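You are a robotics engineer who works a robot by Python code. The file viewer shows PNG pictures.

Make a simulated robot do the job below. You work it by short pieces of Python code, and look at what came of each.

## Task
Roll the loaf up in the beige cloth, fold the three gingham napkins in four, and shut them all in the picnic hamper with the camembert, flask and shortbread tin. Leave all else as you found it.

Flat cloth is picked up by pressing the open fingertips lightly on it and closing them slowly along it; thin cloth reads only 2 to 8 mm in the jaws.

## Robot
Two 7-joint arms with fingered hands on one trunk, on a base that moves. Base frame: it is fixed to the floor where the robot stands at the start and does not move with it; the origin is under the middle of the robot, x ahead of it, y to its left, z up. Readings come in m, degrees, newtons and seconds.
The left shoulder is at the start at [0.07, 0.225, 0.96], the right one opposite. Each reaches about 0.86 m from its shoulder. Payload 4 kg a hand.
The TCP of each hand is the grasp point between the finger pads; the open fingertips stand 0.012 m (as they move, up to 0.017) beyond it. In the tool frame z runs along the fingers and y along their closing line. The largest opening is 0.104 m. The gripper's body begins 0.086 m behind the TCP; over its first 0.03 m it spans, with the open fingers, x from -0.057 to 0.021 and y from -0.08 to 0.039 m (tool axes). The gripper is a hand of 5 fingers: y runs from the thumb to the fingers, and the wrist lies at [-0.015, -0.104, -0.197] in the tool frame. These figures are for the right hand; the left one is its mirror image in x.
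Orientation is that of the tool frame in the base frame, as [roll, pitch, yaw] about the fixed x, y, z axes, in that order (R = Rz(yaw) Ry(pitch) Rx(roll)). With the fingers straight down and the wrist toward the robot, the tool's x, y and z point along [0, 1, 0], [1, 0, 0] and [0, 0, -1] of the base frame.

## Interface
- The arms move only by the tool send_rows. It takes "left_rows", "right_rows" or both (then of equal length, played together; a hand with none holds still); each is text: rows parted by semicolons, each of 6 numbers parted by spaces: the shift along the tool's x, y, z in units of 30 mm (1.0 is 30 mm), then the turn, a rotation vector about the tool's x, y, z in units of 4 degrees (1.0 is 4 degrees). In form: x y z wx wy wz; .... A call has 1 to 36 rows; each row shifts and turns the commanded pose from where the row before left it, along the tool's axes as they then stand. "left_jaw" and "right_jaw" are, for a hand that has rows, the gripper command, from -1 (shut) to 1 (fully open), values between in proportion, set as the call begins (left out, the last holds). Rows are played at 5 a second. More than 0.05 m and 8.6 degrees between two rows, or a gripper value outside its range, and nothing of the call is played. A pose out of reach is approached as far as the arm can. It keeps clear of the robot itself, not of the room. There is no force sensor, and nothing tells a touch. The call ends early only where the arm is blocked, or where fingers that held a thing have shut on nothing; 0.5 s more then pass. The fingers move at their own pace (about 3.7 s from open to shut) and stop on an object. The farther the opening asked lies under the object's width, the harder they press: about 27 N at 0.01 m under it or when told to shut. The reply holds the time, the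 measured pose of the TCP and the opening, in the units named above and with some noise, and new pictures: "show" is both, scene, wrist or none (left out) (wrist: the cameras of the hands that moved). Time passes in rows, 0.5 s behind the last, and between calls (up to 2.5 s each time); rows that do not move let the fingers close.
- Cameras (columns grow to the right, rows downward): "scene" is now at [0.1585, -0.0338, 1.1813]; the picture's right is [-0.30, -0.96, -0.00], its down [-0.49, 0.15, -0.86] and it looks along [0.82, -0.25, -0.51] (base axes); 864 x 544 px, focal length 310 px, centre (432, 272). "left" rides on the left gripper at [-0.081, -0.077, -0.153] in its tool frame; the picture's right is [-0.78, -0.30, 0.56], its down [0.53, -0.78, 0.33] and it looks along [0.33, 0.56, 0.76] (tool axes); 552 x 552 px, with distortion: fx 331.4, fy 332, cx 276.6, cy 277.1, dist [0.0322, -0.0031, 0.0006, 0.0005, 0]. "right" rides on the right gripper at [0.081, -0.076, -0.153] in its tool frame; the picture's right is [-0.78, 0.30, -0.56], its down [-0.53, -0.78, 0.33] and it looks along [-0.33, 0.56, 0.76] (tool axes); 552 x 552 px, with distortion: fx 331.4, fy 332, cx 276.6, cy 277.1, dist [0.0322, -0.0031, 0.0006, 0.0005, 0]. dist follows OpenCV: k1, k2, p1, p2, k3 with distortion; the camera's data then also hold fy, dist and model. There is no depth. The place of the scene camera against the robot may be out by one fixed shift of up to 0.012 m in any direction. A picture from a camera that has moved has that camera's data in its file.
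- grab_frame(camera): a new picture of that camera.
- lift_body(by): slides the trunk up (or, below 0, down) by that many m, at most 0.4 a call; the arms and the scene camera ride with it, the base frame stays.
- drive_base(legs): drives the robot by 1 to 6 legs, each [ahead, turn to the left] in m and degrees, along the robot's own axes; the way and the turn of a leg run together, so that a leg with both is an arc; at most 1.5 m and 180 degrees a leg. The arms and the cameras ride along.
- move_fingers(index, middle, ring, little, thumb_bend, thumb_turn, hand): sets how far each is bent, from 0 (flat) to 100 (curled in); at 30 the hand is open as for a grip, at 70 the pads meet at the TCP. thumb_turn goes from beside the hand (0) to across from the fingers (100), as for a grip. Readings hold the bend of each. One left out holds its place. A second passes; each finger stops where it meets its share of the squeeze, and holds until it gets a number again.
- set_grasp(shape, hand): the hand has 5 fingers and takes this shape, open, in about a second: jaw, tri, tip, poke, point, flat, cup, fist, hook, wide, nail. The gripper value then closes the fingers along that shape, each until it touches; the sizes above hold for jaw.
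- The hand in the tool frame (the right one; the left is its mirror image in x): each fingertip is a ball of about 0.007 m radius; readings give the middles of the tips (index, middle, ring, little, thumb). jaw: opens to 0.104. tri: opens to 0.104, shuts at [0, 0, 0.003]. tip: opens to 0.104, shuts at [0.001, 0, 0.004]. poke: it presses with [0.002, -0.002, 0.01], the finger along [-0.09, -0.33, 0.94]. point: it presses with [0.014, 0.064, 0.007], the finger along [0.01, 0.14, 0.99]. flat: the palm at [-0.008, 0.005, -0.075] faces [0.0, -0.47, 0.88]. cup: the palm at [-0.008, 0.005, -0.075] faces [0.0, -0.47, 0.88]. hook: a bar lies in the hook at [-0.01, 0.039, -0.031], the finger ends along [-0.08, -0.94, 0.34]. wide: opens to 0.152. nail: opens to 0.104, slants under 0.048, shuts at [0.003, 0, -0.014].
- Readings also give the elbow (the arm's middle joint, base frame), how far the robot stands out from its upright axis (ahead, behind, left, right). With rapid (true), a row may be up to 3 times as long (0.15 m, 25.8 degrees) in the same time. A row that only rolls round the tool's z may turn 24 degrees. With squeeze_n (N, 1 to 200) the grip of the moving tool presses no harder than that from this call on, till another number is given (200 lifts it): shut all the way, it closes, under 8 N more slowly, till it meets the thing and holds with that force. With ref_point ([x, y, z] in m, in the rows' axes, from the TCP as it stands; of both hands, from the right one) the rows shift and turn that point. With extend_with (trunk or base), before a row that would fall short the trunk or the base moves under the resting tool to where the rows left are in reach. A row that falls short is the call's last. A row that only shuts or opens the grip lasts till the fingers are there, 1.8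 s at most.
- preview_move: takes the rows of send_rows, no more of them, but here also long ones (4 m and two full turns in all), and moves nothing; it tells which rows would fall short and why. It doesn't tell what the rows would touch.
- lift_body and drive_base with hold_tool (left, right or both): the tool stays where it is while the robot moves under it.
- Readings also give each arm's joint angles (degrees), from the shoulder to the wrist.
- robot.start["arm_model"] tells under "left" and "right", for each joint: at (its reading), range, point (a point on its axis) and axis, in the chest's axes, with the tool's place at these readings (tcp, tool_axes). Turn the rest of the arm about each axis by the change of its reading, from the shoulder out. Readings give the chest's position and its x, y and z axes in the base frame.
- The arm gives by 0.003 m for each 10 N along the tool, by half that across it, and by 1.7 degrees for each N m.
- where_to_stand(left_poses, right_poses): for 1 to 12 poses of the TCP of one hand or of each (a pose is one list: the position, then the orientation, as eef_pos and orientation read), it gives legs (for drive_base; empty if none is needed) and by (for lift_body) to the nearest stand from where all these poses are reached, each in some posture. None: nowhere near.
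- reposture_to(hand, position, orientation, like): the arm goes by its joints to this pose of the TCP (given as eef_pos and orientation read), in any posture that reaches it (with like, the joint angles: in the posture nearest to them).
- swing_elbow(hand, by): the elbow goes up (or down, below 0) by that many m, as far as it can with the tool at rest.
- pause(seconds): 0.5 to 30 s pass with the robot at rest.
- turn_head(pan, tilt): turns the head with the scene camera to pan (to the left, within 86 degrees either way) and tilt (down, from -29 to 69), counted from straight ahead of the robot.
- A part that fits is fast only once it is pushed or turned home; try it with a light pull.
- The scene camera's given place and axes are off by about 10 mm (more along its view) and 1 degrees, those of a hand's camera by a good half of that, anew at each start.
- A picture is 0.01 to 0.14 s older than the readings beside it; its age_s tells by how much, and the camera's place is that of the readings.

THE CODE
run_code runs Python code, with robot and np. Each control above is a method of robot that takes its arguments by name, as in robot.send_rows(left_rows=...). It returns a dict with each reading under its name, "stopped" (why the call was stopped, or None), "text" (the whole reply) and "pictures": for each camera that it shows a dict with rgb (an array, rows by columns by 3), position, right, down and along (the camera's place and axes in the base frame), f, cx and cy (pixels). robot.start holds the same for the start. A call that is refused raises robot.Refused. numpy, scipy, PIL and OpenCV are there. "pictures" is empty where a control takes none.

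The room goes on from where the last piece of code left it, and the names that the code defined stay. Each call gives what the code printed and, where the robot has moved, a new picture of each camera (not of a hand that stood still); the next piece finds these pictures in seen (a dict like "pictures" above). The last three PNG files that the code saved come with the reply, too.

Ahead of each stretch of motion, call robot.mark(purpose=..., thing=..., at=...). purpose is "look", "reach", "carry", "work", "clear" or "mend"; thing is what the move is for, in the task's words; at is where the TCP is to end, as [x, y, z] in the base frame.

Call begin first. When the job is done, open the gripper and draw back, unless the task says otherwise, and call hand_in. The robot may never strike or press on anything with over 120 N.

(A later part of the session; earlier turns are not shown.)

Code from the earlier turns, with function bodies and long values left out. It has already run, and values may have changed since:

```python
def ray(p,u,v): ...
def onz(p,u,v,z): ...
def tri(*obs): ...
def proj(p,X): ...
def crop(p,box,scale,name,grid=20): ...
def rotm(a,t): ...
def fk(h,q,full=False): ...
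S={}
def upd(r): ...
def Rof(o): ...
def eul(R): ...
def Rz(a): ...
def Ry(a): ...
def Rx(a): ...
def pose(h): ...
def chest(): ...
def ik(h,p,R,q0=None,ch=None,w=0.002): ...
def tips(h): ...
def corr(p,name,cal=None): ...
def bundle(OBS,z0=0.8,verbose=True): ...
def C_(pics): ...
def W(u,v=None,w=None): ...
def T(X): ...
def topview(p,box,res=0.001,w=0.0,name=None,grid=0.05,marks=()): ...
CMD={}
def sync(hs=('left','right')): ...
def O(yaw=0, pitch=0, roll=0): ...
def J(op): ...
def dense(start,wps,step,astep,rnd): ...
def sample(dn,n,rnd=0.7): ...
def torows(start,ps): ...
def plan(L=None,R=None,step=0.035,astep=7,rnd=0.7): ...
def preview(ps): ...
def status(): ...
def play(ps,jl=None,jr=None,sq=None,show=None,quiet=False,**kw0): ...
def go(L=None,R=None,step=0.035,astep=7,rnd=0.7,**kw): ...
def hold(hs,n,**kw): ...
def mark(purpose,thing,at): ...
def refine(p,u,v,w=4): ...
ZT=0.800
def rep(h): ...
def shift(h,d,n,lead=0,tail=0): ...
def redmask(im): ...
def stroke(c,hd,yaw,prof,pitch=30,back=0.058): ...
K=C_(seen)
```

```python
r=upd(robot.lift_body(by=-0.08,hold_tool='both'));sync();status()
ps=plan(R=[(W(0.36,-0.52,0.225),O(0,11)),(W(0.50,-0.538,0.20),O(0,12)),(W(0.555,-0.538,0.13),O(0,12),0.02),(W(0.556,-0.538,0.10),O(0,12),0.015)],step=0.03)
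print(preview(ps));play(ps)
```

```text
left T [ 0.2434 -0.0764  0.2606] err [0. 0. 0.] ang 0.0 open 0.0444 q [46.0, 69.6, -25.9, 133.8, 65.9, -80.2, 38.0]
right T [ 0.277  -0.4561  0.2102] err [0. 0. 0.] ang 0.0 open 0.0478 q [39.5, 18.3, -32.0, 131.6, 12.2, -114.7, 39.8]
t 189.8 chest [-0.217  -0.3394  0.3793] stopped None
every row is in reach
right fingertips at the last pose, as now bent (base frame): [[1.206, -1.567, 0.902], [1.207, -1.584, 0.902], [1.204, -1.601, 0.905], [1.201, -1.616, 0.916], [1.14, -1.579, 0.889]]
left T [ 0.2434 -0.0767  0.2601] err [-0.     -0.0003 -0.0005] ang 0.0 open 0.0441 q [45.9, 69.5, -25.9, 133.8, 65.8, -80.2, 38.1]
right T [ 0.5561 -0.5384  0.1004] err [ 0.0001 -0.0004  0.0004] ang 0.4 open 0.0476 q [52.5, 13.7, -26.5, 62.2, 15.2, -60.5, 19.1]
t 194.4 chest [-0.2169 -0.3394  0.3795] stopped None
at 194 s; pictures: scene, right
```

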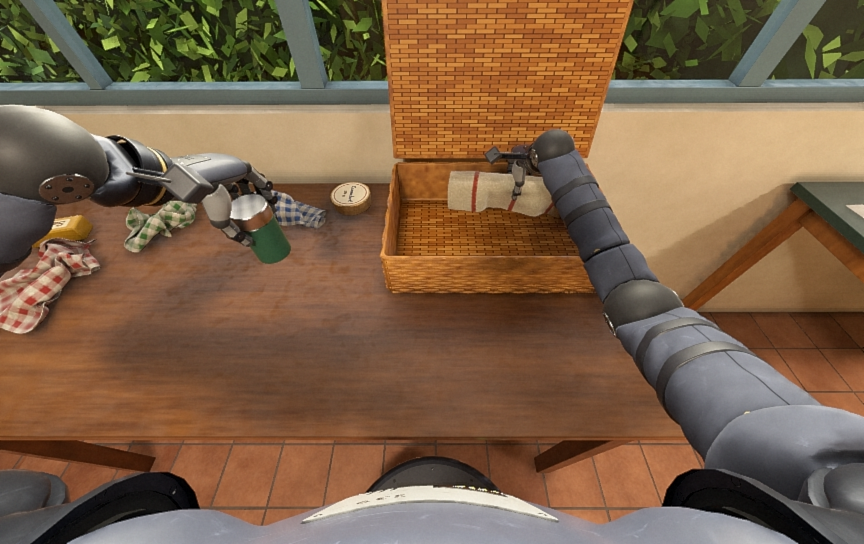

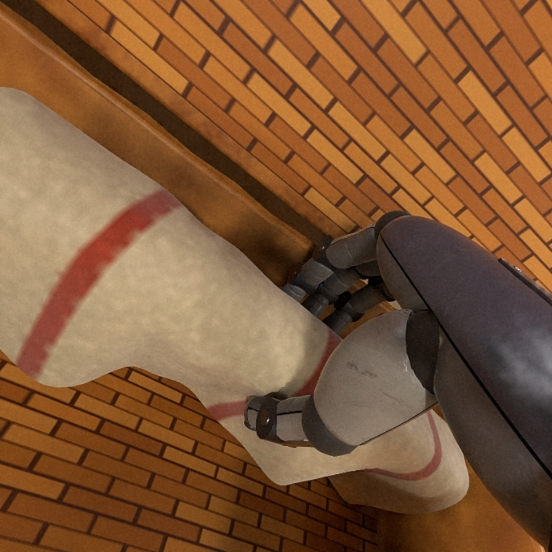

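```python
K=C_(seen)
crop(K['scene'],(430,150,590,240),7,'a.png',grid=10)
print(T(tri((K['right'],28,378),(K['scene'],473,211))[0]),T(tri((K['right'],210,413),(K['scene'],511,209))[0]),T(tri((K['right'],282,485),(K['scene'],538,216))[0]))
```

```text
[ 0.5062 -0.4421  0.0507] [ 0.532  -0.5407  0.0338] [ 0.515  -0.6112  0.0232]
at 194 s; pictures: a.png
```

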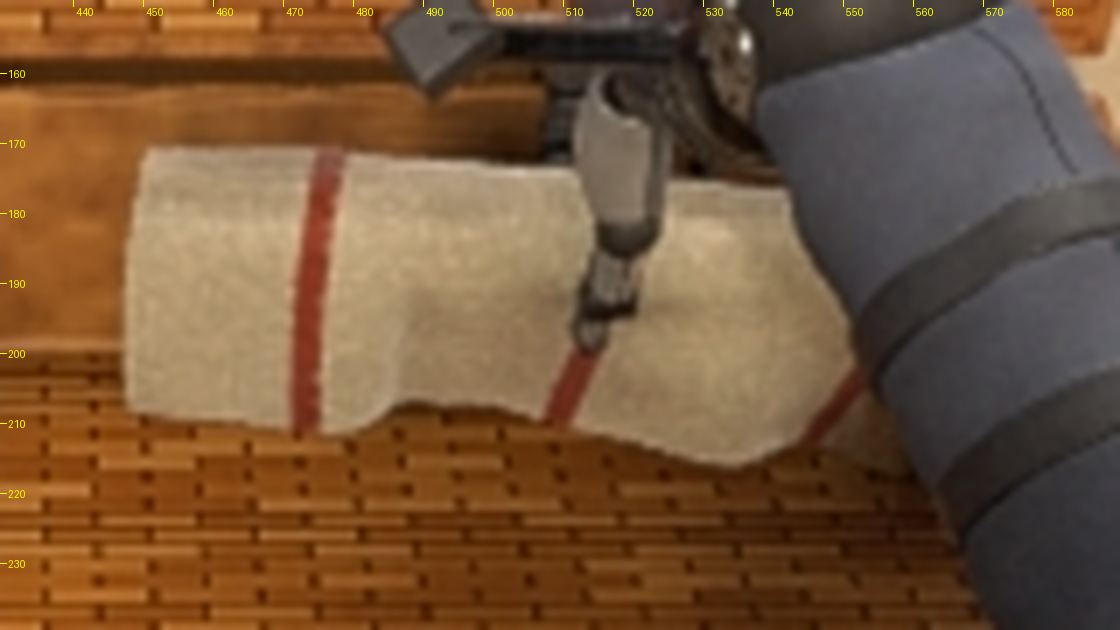

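```python
go(R=[(W(0.561,-0.538,0.074),O(0,14),0.01),(W(0.54,-0.538,0.056),O(0,15),0.008),(W(0.514,-0.538,0.046),O(0,15),0.008),(W(0.511,-0.538,0.037),O(0,13),0.005)],rnd=0.5)
K=C_({k:robot.grab_frame(camera=k)['pictures'][k] for k in('scene','right')})
crop(K['scene'],(430,170,590,260),7,'a.png',grid=10)
```

```text
left T [ 0.243  -0.0767  0.2603] err [-0.0004 -0.0003 -0.0003] ang 0.0 open 0.0441 q [46.0, 69.5, -25.9, 133.8, 65.8, -80.2, 38.1]
right T [ 0.5113 -0.5388  0.0378] err [ 0.0003 -0.0008  0.0008] ang 0.4 open 0.0473 q [40.6, 17.2, -27.6, 72.9, 12.0, -57.0, 24.0]
t 197.9 chest [-0.2173 -0.3393  0.379 ] stopped None
at 198 s; pictures: scene, right, a.png
```

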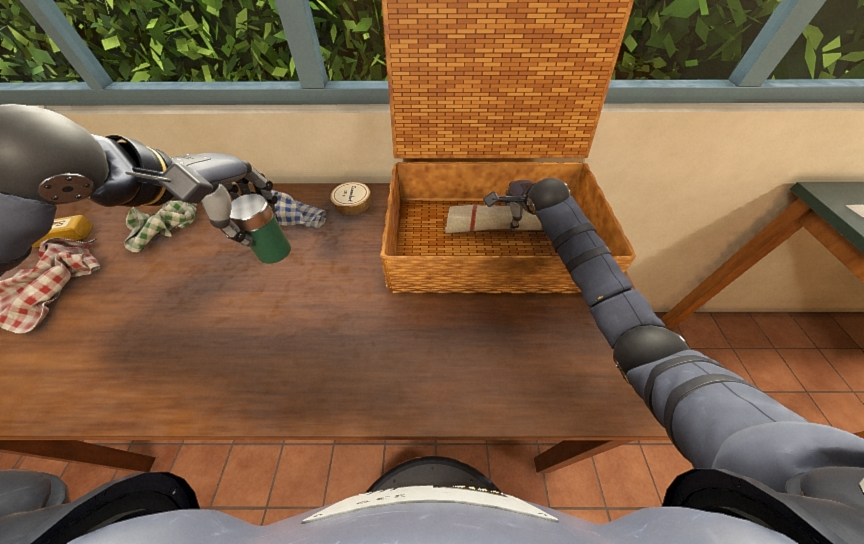

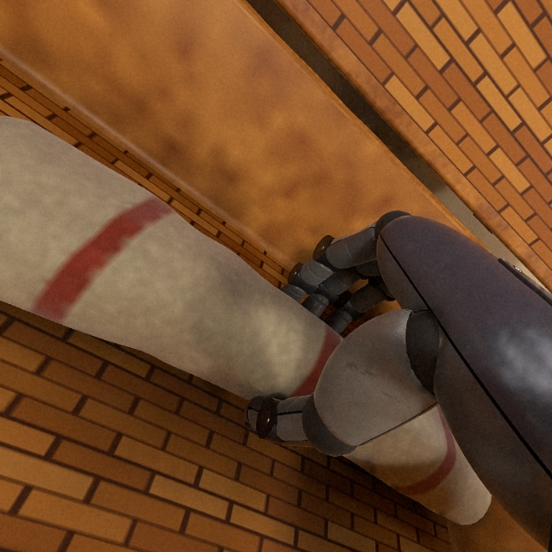

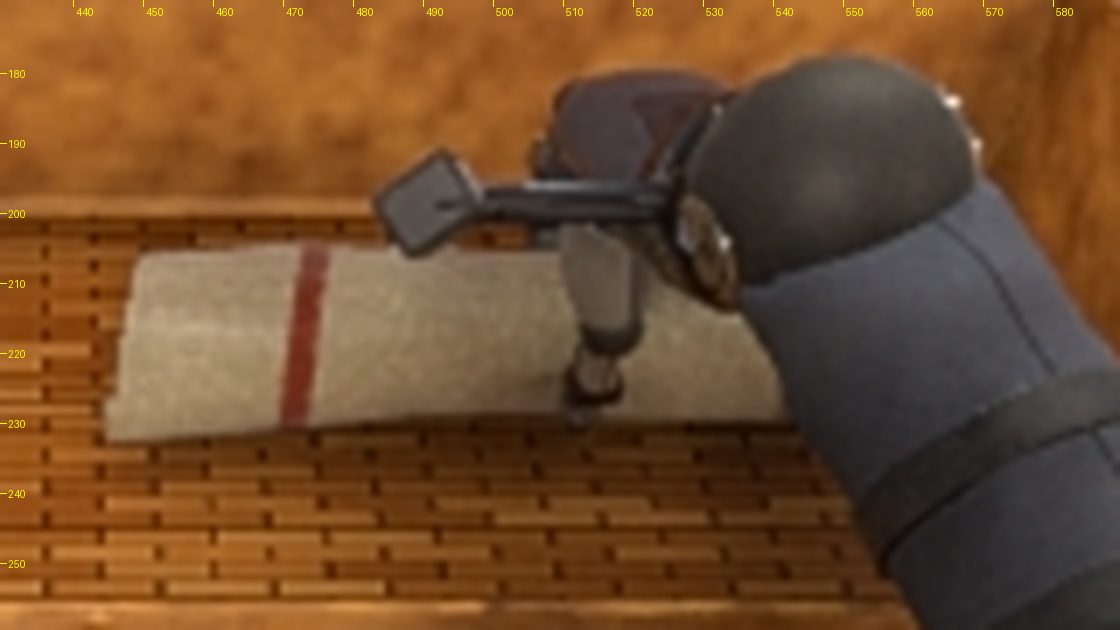

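```python
mark('clear','rolled loaf',W(0.25,-0.62,0.2))
hold(['right'],5,jr=0.085,quiet=True)
go(R=[(W(0.507,-0.538,0.10),O(0,13),0.018),(W(0.47,-0.56,0.19),O(0,12)),(W(0.27,-0.64,0.20),O(5,10))],step=0.035,quiet=True)
mark('carry','flask',W(0.55,-0.322,0.076))
ps=plan(L=[(W(0.40,-0.22,0.25),O(-18,8)),(W(0.545,-0.322,0.225),O(-20,8)),(W(0.548,-0.322,0.13),O(-20,8),0.02)],step=0.035)
print(preview(ps));play(ps)
K=C_({k:robot.grab_frame(camera=k)['pictures'][k] for k in('scene','left','right')})
crop(K['scene'],(370,130,640,300),4,'a.png',grid=10)
```

```text
every row is in reach
left fingertips at the last pose, as now bent (base frame): [[1.176, -1.374, 0.93], [1.18, -1.358, 0.93], [1.178, -1.34, 0.933], [1.182, -1.326, 0.946], [1.117, -1.353, 0.922]]
left T [ 0.5476 -0.3221  0.1305] err [-0.0004 -0.0001  0.0005] ang 0.2 open 0.0438 q [69.7, 3.8, -54.3, 47.7, 39.7, -55.7, 16.7]
right T [ 0.2709 -0.6398  0.1998] err [ 0.0009  0.0002 -0.0002] ang 0.2 open 0.0847 q [18.5, 43.7, 2.7, 131.9, 41.9, -93.7, 23.1]
t 208.7 chest [-0.2169 -0.3398  0.3787] stopped None
at 209 s; pictures: scene, right, left, a.png
```

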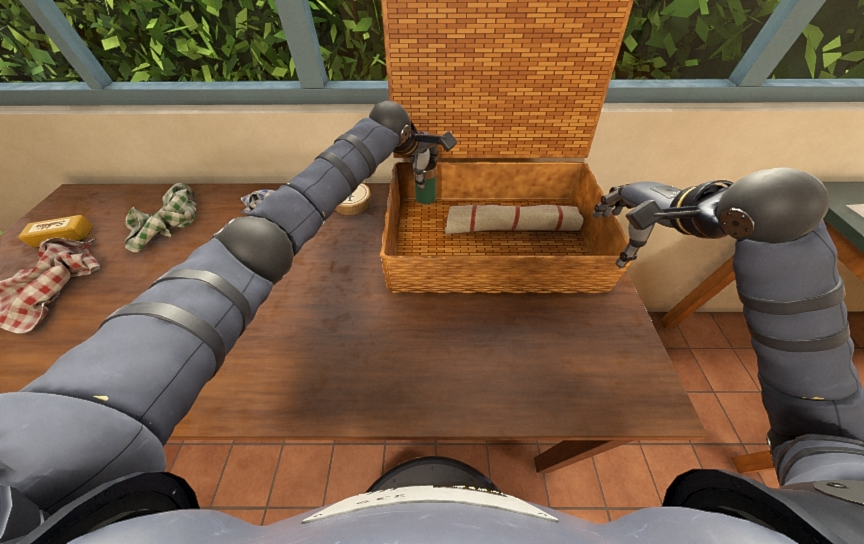

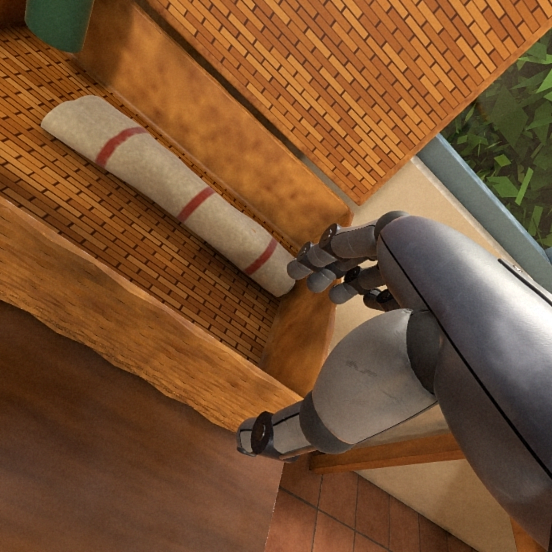

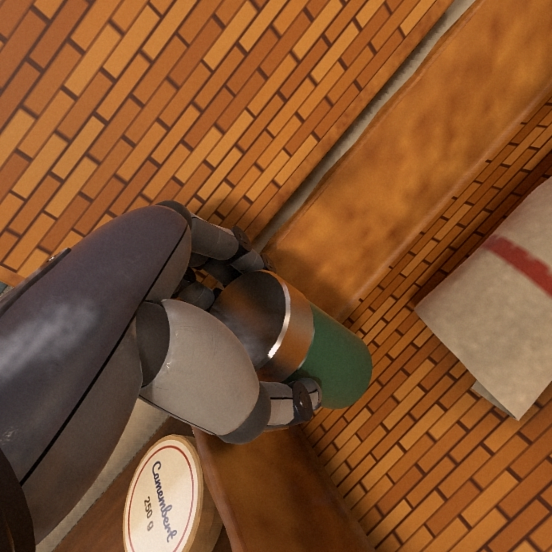

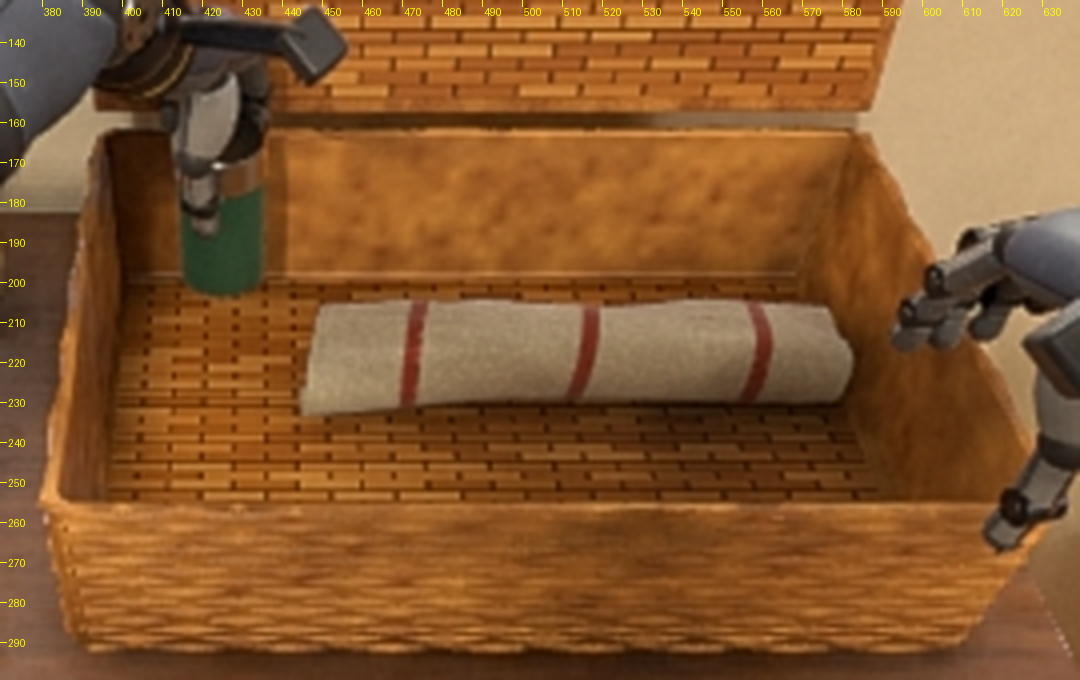

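```python
go(L=[(W(0.548,-0.322,0.085),O(-20,8),0.015),(W(0.548,-0.322,0.0745),O(-20,8),0.005)],rnd=0.5)
```

```text
left T [ 0.5476 -0.3219  0.0748] err [-0.0004  0.0001  0.0003] ang 0.2 open 0.0438 q [65.8, 2.2, -54.7, 43.0, 38.1, -49.1, 15.4]
right T [ 0.2708 -0.6398  0.1998] err [ 0.0008  0.0002 -0.0002] ang 0.2 open 0.0847 q [18.5, 43.7, 2.7, 131.9, 41.9, -93.7, 23.1]
t 210.7 chest [-0.217  -0.3398  0.3787] stopped None
at 211 s; pictures: scene, left
```

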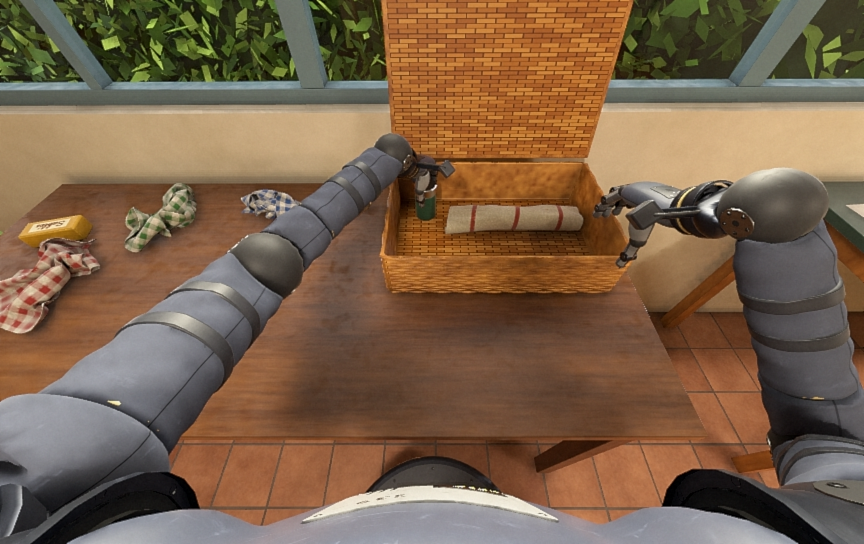

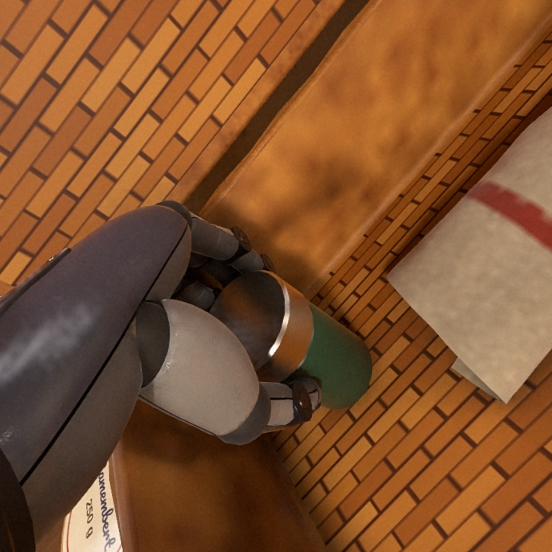

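```python
for w in (0.072,0.0695):
    go(L=[(W(0.548,-0.322,w),O(-20,8))],rnd=0,quiet=True)
    e=(pose('left')[0]-CMD['left'][0])[2];print(w,e)
    if e>0.0009: break
```

```text
0.072 0.0023999999999999577
at 211 s; pictures: scene
```

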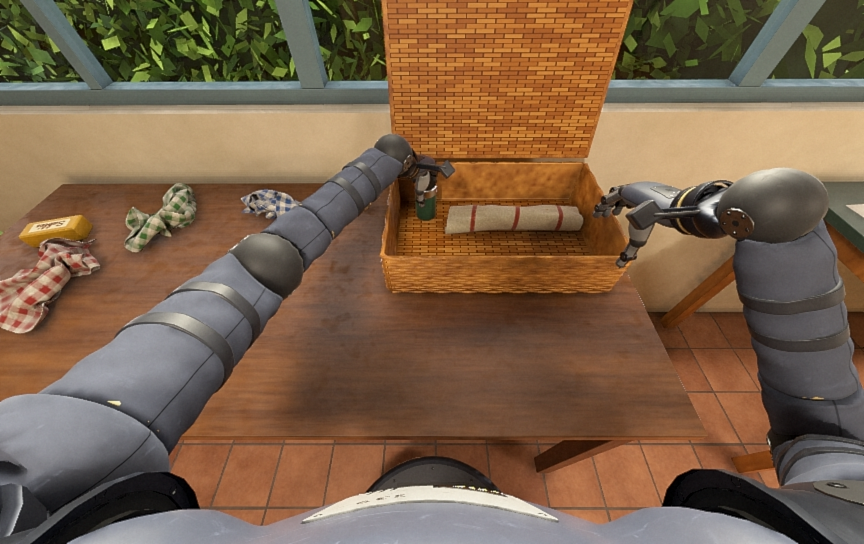

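```python
mark('clear','flask',W(0.54,-0.32,0.19))
play({'left':shift('left',[0,0,0.002],5)},jl=0.072,quiet=True)
go(L=[(W(0.545,-0.322,0.13),O(-20,8),0.015),(W(0.535,-0.315,0.175),O(-18,8),0.025),(W(0.53,-0.17,0.185),O(-8,8)),(W(0.55,-0.11,0.13),O(0,7))],quiet=True)
mark('reach','camembert',W(0.598,-0.107,0.005))
r=upd(robot.set_grasp(shape='wide',hand='left'))
r=upd(robot.lift_body(by=-0.10,hold_tool='both'));sync();status();print(S['left_fingertips'],S['left_elbow'],S['right_elbow'])
K=C_({k:robot.grab_frame(camera=k)['pictures'][k] for k in('scene','left')})
topview(K['left'],(0.48,0.72,-0.26,0.02),0.0003,w=0.031,name='a.png',grid=0.02)
```

```text
left T [ 0.5492 -0.1103  0.1321] err [0. 0. 0.] ang 0.0 open 0.1517 q [74.1, 24.2, -47.8, 61.0, 40.2, -71.3, 23.9]
right T [ 0.271  -0.6393  0.2008] err [0. 0. 0.] ang 0.0 open 0.0847 q [40.9, 45.3, -1.2, 128.7, 51.5, -108.4, 26.9]
t 219.4 chest [-0.2174 -0.3398  0.2808] stopped None
[[-0.0064, 0.0814, -0.0129], [0.0113, 0.0833, -0.0137], [0.0279, 0.0844, -0.0177], [0.0464, 0.0778, -0.0378], [0.0001, -0.0829, -0.0146]] [0.721, -1.068, 1.01] [0.672, -1.884, 0.918]
at 219 s; pictures: scene, left, a.png
```

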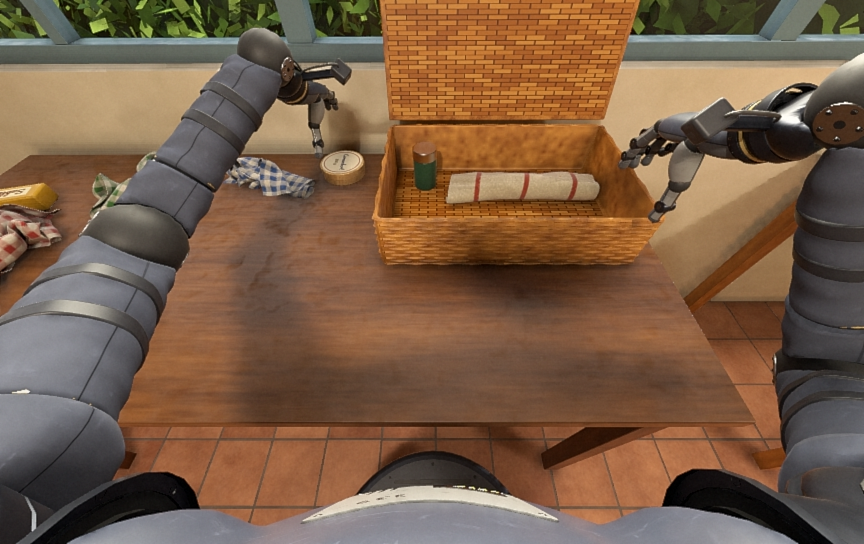

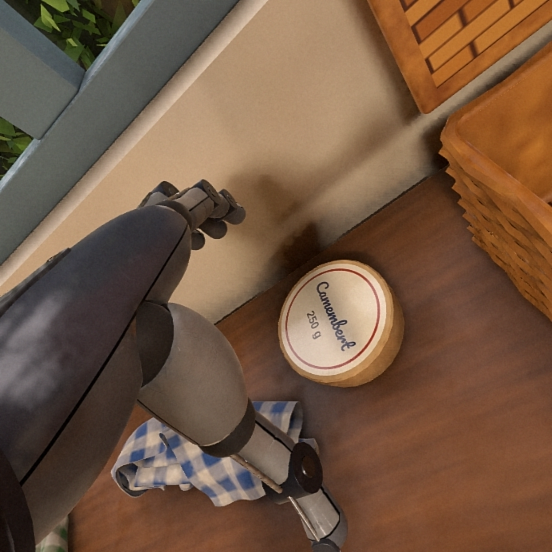

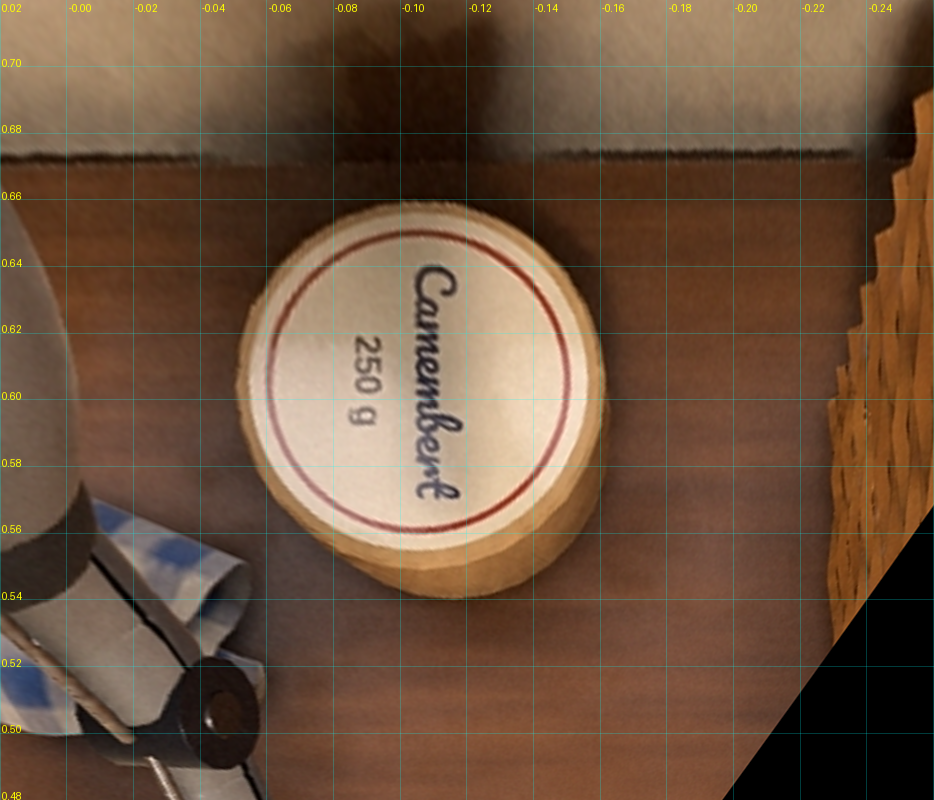

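```python
def wide(op): return op*0.052/0.076
ps=plan(L=[(W(0.601,-0.107,0.085),O(0,5)),(W(0.602,-0.107,0.05),O(0,5),0.015)],step=0.02)
print(preview(ps));play(ps,jl=wide(0.128));print(S['left_fingertips'],T(tips('left')))
```

```text
every row is in reach
left fingertips at the last pose, as now bent (base frame): [[1.264, -1.14, 0.869], [1.264, -1.123, 0.869], [1.263, -1.106, 0.872], [1.253, -1.089, 0.893], [1.1, -1.15, 0.856]]
left T [ 0.6022 -0.1079  0.0488] err [ 0.0002 -0.0009 -0.0012] ang 0.2 open 0.1276 q [77.5, 10.8, -47.2, 26.0, 41.6, -53.5, 10.1]
right T [ 0.2707 -0.6397  0.1998] err [-0.0002 -0.0004 -0.001 ] ang 0.1 open 0.0847 q [40.5, 45.4, -1.0, 128.8, 51.5, -108.2, 26.9]
t 221.5 chest [-0.2174 -0.3398  0.2809] stopped None
[[-0.0063, 0.0699, -0.0045], [0.0104, 0.0711, -0.0037], [0.0288, 0.0719, -0.007], [0.0435, 0.0683, -0.0283], [0.0004, -0.071, -0.0053]] [[ 0.6715 -0.1141  0.0593]
 [ 0.6727 -0.0974  0.0585]
 [ 0.6732 -0.079   0.0619]
 [ 0.6678 -0.0642  0.0828]
 [ 0.531  -0.1076  0.048 ]]
at 221 s; pictures: scene, left
```

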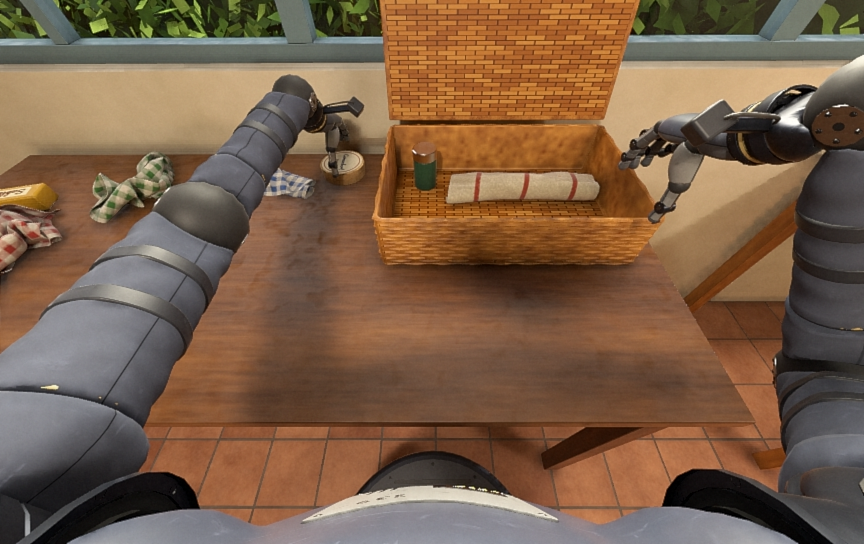

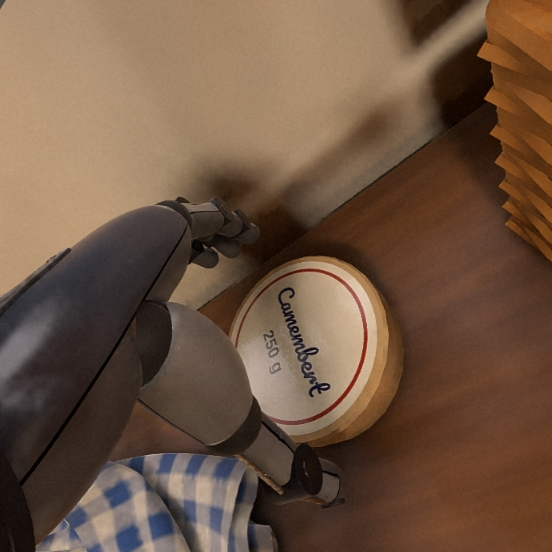

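```python
ps=plan(L=[(W(0.602,-0.107,0.0185),O(0,5),0.012)]);print(preview(ps)[:60]);play(ps)
hold(['left'],7,jl=wide(0.085),sq=14);print(S['left_fingertips'],T(tips('left')))
```

```text
every row is in reach
left fingertips at the last pose, as n
left T [ 0.6021 -0.1067  0.0175] err [ 0.0001  0.0003 -0.001 ] ang 0.2 open 0.1276 q [75.8, 9.5, -46.7, 22.3, 41.5, -49.4, 8.7]
right T [ 0.2706 -0.6396  0.1997] err [-0.0003 -0.0003 -0.0011] ang 0.1 open 0.0847 q [40.5, 45.4, -1.0, 128.8, 51.5, -108.2, 26.9]
t 222.8 chest [-0.2175 -0.3398  0.2809] stopped None
left T [ 0.6018 -0.1081  0.0195] err [-0.0002 -0.0011  0.001 ] ang 0.2 open 0.1001 q [75.5, 9.9, -46.8, 23.5, 41.2, -49.7, 9.3]
right T [ 0.27   -0.6402  0.1999] err [-0.001  -0.0009 -0.0009] ang 0.1 open 0.0847 q [40.5, 45.4, -1.0, 128.9, 51.5, -108.2, 26.8]
t 224.9 chest [-0.218  -0.34    0.2809] stopped None
[[-0.0074, 0.0639, 0.0012], [0.0109, 0.0598, 0.0035], [0.0278, 0.0546, 0.0004], [0.043, 0.0526, -0.0171], [0.0002, -0.0615, 0.0013]] [[ 0.6656 -0.1153  0.024 ]
 [ 0.6617 -0.0971  0.0213]
 [ 0.6562 -0.0802  0.0239]
 [ 0.6526 -0.0649  0.0411]
 [ 0.5407 -0.108   0.0127]]
at 225 s; pictures: scene, left
```

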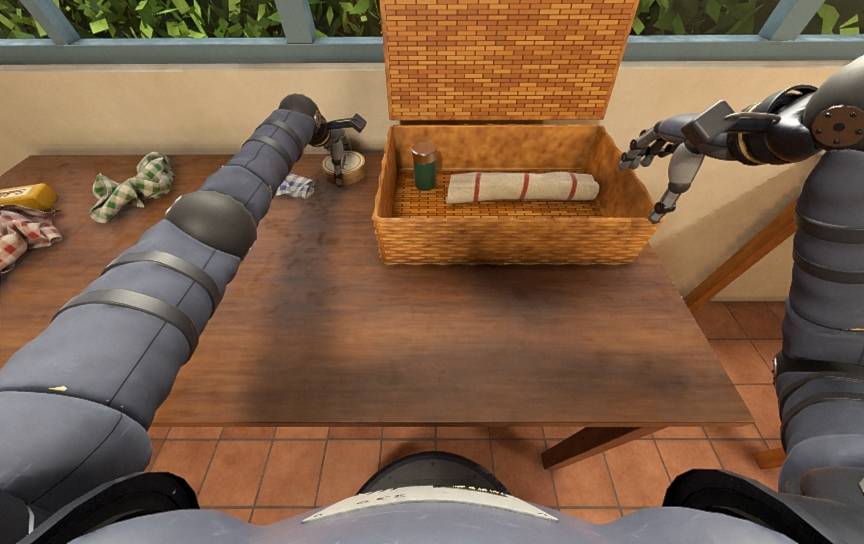

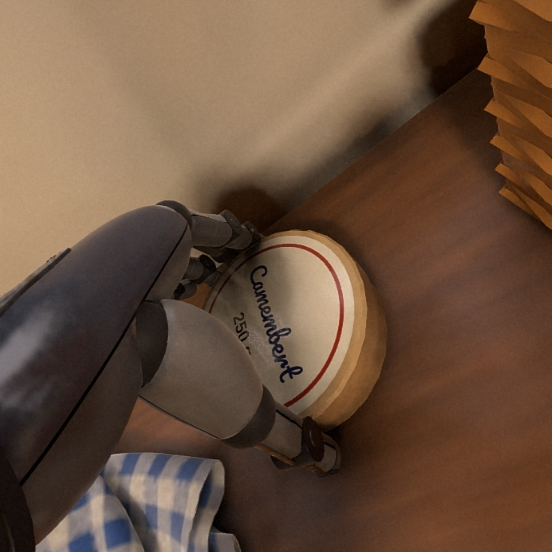

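```python
mark('carry','camembert',W(0.385,-0.60,0.026))
ps=plan(L=[(W(0.598,-0.107,0.06),O(0,5),0.012),(W(0.53,-0.13,0.16),O(-12,5),0.025),(W(0.45,-0.30,0.185),O(-38,5)),(W(0.385,-0.58,0.18),O(-66,5)),(W(0.385,-0.60,0.13),O(-68,5),0.02)])
print(len(ps['left']),preview(ps)[:300]);print(ik('left',W(0.385,-0.60,0.026),O(-68,5),[70,0,-55,45,60,-50,-10]))
print(T(S['right_eef_pos']))
```

```text
27 every row is in reach
left fingertips at the last pose, as now bent (base frame): [[1.038, -1.713, 0.934], [1.052, -1.702, 0.932], [1.065, -1.689, 0.935], [1.077, -1.679, 0.951], [0.987, -1.6, 0.923]]
(array([ 82.2, -21. , -89.7,  31.7,  98. , -45.4, -22. ]), 0.0002, 0.1, array([ 0.746, -1.326,  1.04 ]))
[ 0.27   -0.6402  0.1999]
at 225 s; pictures: scene
```

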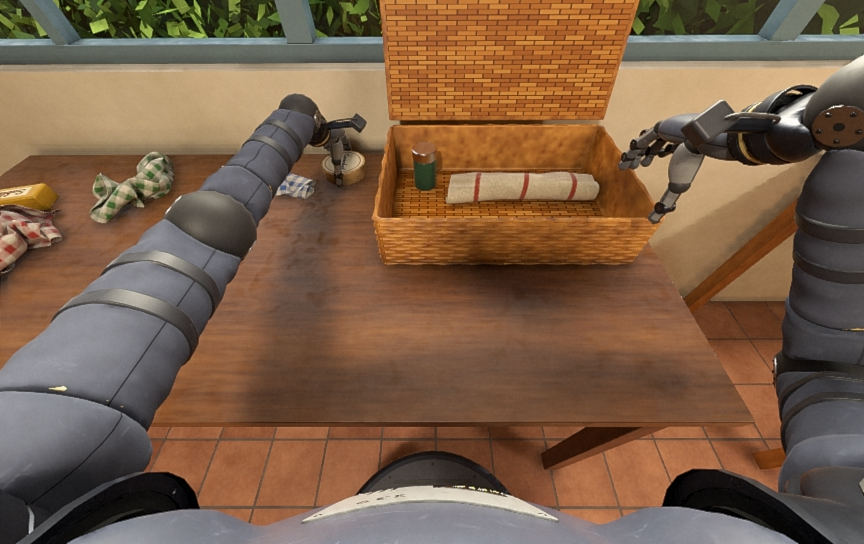

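```python
ps=plan(L=[(W(0.598,-0.107,0.06),O(0,5),0.012),(W(0.53,-0.13,0.16),O(-12,5),0.025),(W(0.45,-0.30,0.185),O(-38,5)),(W(0.385,-0.57,0.18),O(-66,5)),(W(0.385,-0.59,0.13),O(-68,5),0.02)],
        R=[(W(0.17,-0.80,0.13),O(0,10))])
pr=sample(dense(CMD['right'],[(W(0.17,-0.80,0.13),O(0,10))],0.03,7,0.7),10);ps['right']=pr+[pr[-1]]*(len(ps['left'])-10)
print(preview(ps)[:60]);play(ps);print(T(S['left_elbow']))
```

```text
every row is in reach
left fingertips at the last pose, as n
STOPPED stopped in row 6 (left hand): the held thing left the tool; the commanded pose is now the measured one
left T [ 0.5881 -0.1107  0.0734] err [0. 0. 0.] ang 0.0 open 0.0861 q [75.4, 15.5, -46.5, 38.9, 40.9, -60.3, 13.0]
right T [ 0.2167 -0.7264  0.1617] err [0. 0. 0.] ang 0.0 open 0.0847 q [7.6, 55.3, 29.2, 132.4, 61.7, -96.0, 19.4]
t 226.6 chest [-0.2169 -0.3396  0.2798] stopped stopped in row 6 (left hand): the held thing left the tool; the commanded pose is now the measured one
Traceback (most recent call last):
  File "code72", line 5, in <module>
    print(preview(ps)[:60]);play(ps);print(T(S['left_elbow']))
                            ~~~~^^^^
  File "code14", line 67, in play
    print('STOPPED',r['stopped']);sync(ps.keys());status();raise RuntimeError('stopped')
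                                                           ^^^^^^^^^^^^^^^^^^^^^^^^^^^^^
RuntimeError: stopped
at 227 s; pictures: scene, right, left
```

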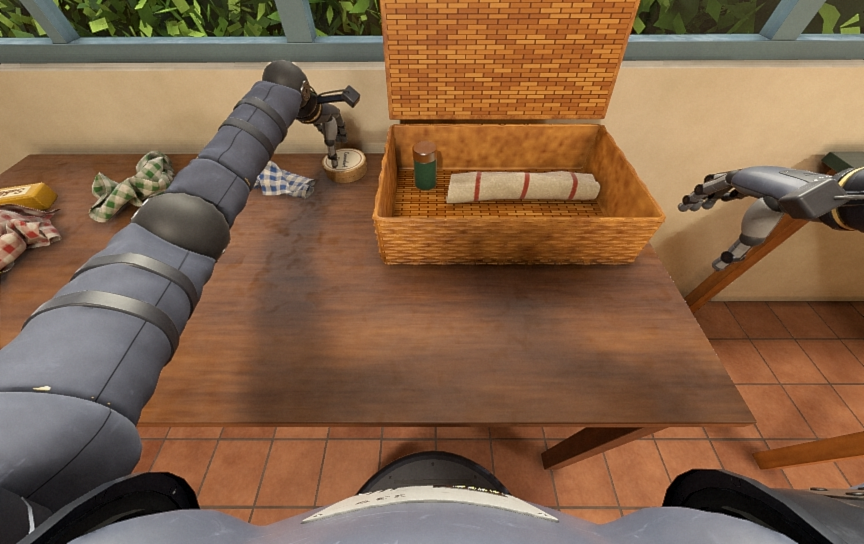

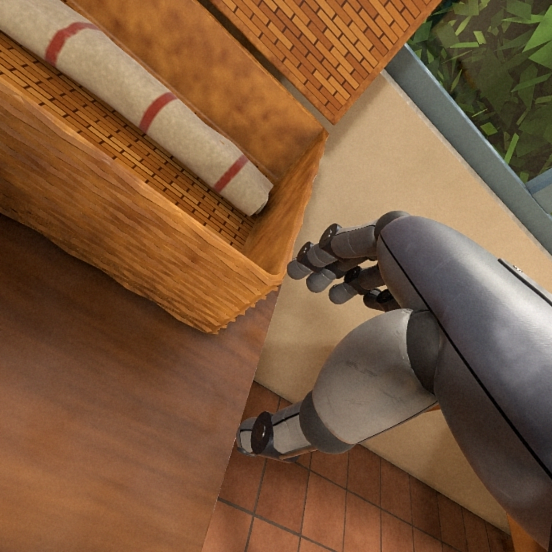

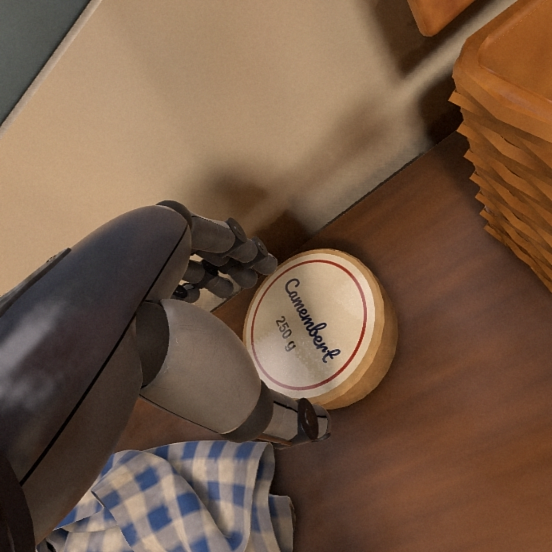

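```python
K=C_(seen)
crop(K['left'],(150,190,420,470),4,'a.png')
def intool(p,h,u,v,x):
    P,R=pose(h);o,d=ray(p,u,v);o=R.T@(o-P);d=R.T@d
    return o+d*(x-o[0])/d[0]
print(S['left_fingertips'])
print('thumb IP',intool(K['left'],'left',309,420,-0.009),'index DIP',intool(K['left'],'left',258,247,-0.014),'PIP',intool(K['left'],'left',234,231,-0.015))
topview(K['left'],(0.48,0.72,-0.26,0.02),0.0003,w=0.031,name='b.png',grid=0.02)
crop(K['scene'],(305,130,385,200),10,'c.png',grid=10)
```

```text
[[-0.0058, 0.0486, 0.0036], [0.0106, 0.0489, 0.0048], [0.0284, 0.0504, -0.0008], [0.0431, 0.0498, -0.015], [0.0002, -0.0475, 0.0041]]
thumb IP [-0.009  -0.049  -0.0186] index DIP [-0.014   0.0445 -0.0178] PIP [-0.015   0.0431 -0.0401]
at 227 s; pictures: a.png, b.png, c.png
```

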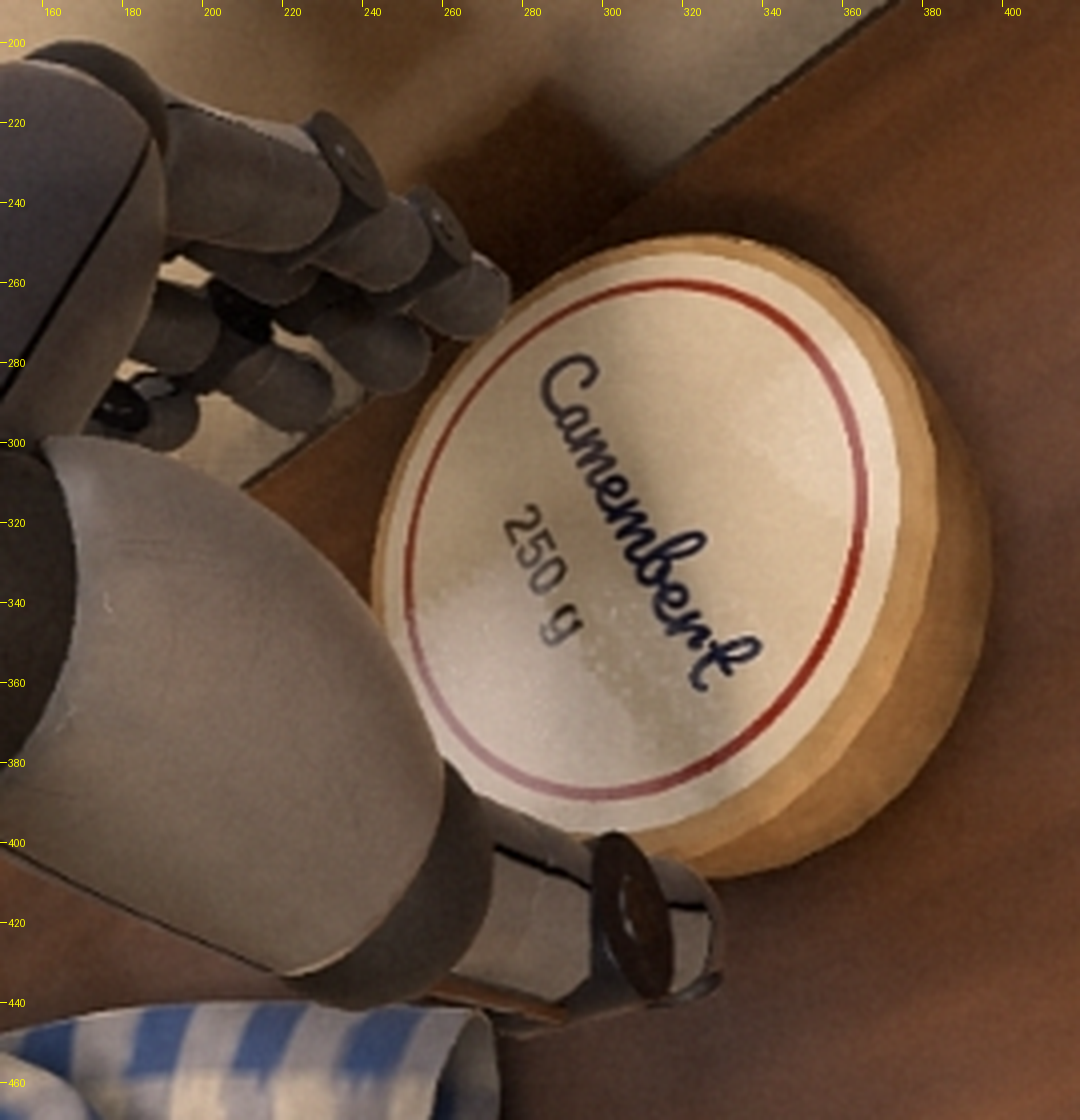

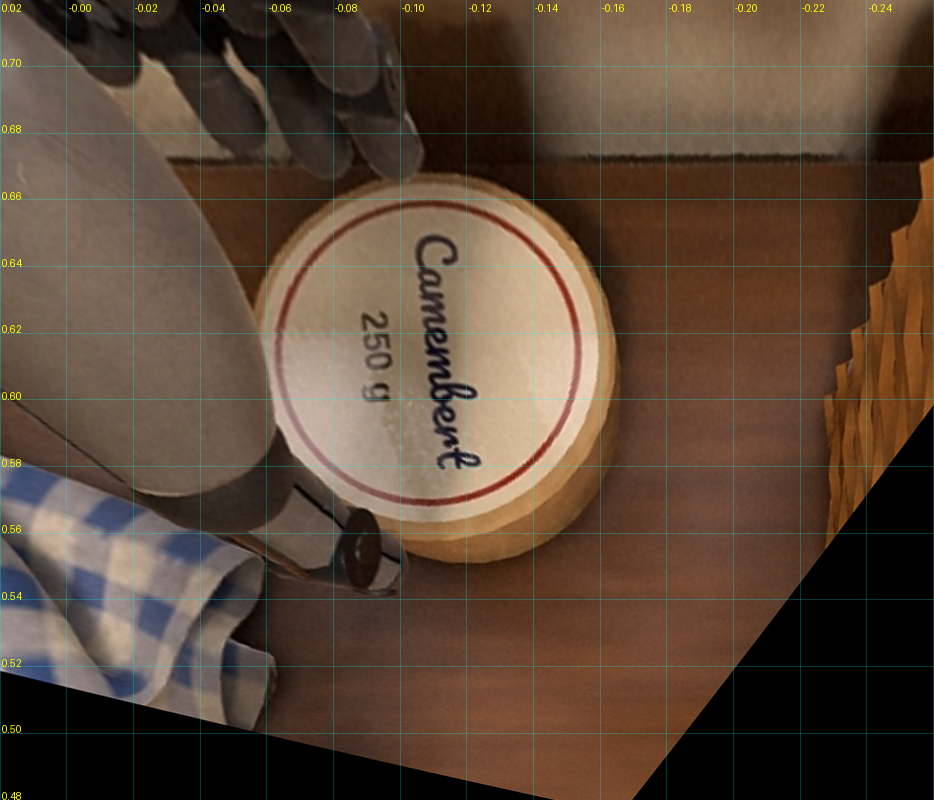

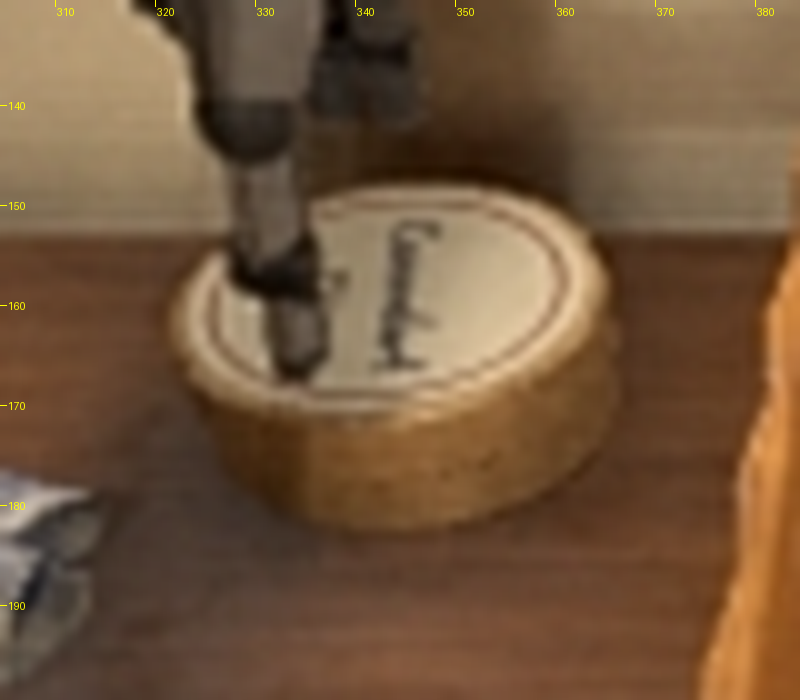

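```python
mark('mend','camembert, slide it nearer',W(0.33,-0.14,0.041))
ps=plan(L=[(W(0.572,-0.116,0.055),O(0,1),0.015),(W(0.572,-0.116,0.0415),O(0,1),0.006)],rnd=0.4);print(preview(ps)[:60]);play(ps);rep('left')
```

```text
every row is in reach
left fingertips at the last pose, as n
left T [ 0.5717 -0.1162  0.0447] err [-0.0003 -0.0002  0.0032] ang 0.4 open 0.0858 q [72.9, 15.4, -47.0, 40.7, 39.7, -62.9, 16.4]
right T [ 0.2157 -0.7266  0.1621] err [-0.001  -0.0002  0.0004] ang 0.0 open 0.0847 q [7.6, 55.4, 29.1, 132.4, 61.6, -96.1, 19.5]
t 227.9 chest [-0.2182 -0.34    0.2799] stopped None
left cmd w 0.0415 meas [ 0.5717 -0.1162  0.0447] tips w [0.0423 0.0411 0.0467 0.0609 0.0406] tips y [ 0.0486  0.0489  0.0504  0.0498 -0.05  ] open 0.0858 ang 0.4
at 228 s; pictures: scene, left
```

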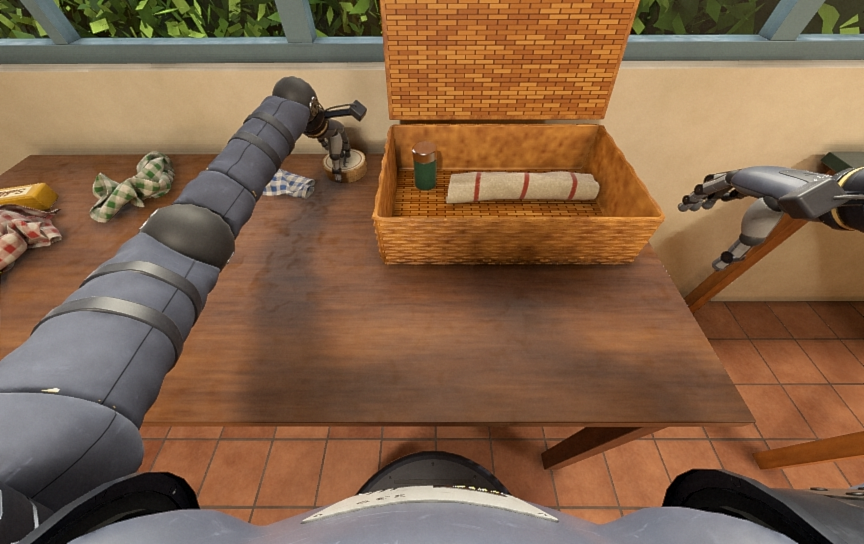

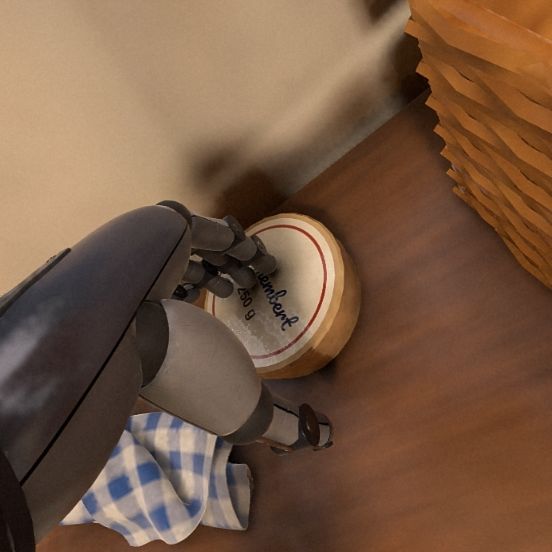

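```python
go(L=[(W(0.53,-0.137,0.042),O(0,1),0.012),(W(0.42,-0.143,0.042),O(0,1),0.02),(W(0.30,-0.143,0.042),O(0,1),0.02)],rnd=0.7);rep('left')
K=C_({k:robot.grab_frame(camera=k)['pictures'][k] for k in('left',)})
topview(K['left'],(0.22,0.46,-0.28,0.0),0.0003,w=0.034,name='b.png',grid=0.02)
```

```text
left T [ 0.2999 -0.1437  0.0412] err [-0.0001 -0.0007 -0.0008] ang 0.1 open 0.0861 q [45.5, 45.0, -44.5, 122.3, 36.4, -91.9, 52.6]
right T [ 0.2162 -0.7263  0.1618] err [-0.0005  0.      0.0001] ang 0.0 open 0.0847 q [7.8, 55.5, 29.1, 132.3, 61.7, -96.1, 19.6]
t 232.4 chest [-0.2175 -0.3398  0.279 ] stopped None
left cmd w 0.0420 meas [ 0.2999 -0.1437  0.0412] tips w [0.0385 0.0384 0.0429 0.0571 0.0373] tips y [ 0.0486  0.0498  0.0504  0.0498 -0.05  ] open 0.0861 ang 0.1
at 232 s; pictures: scene, left, b.png
```

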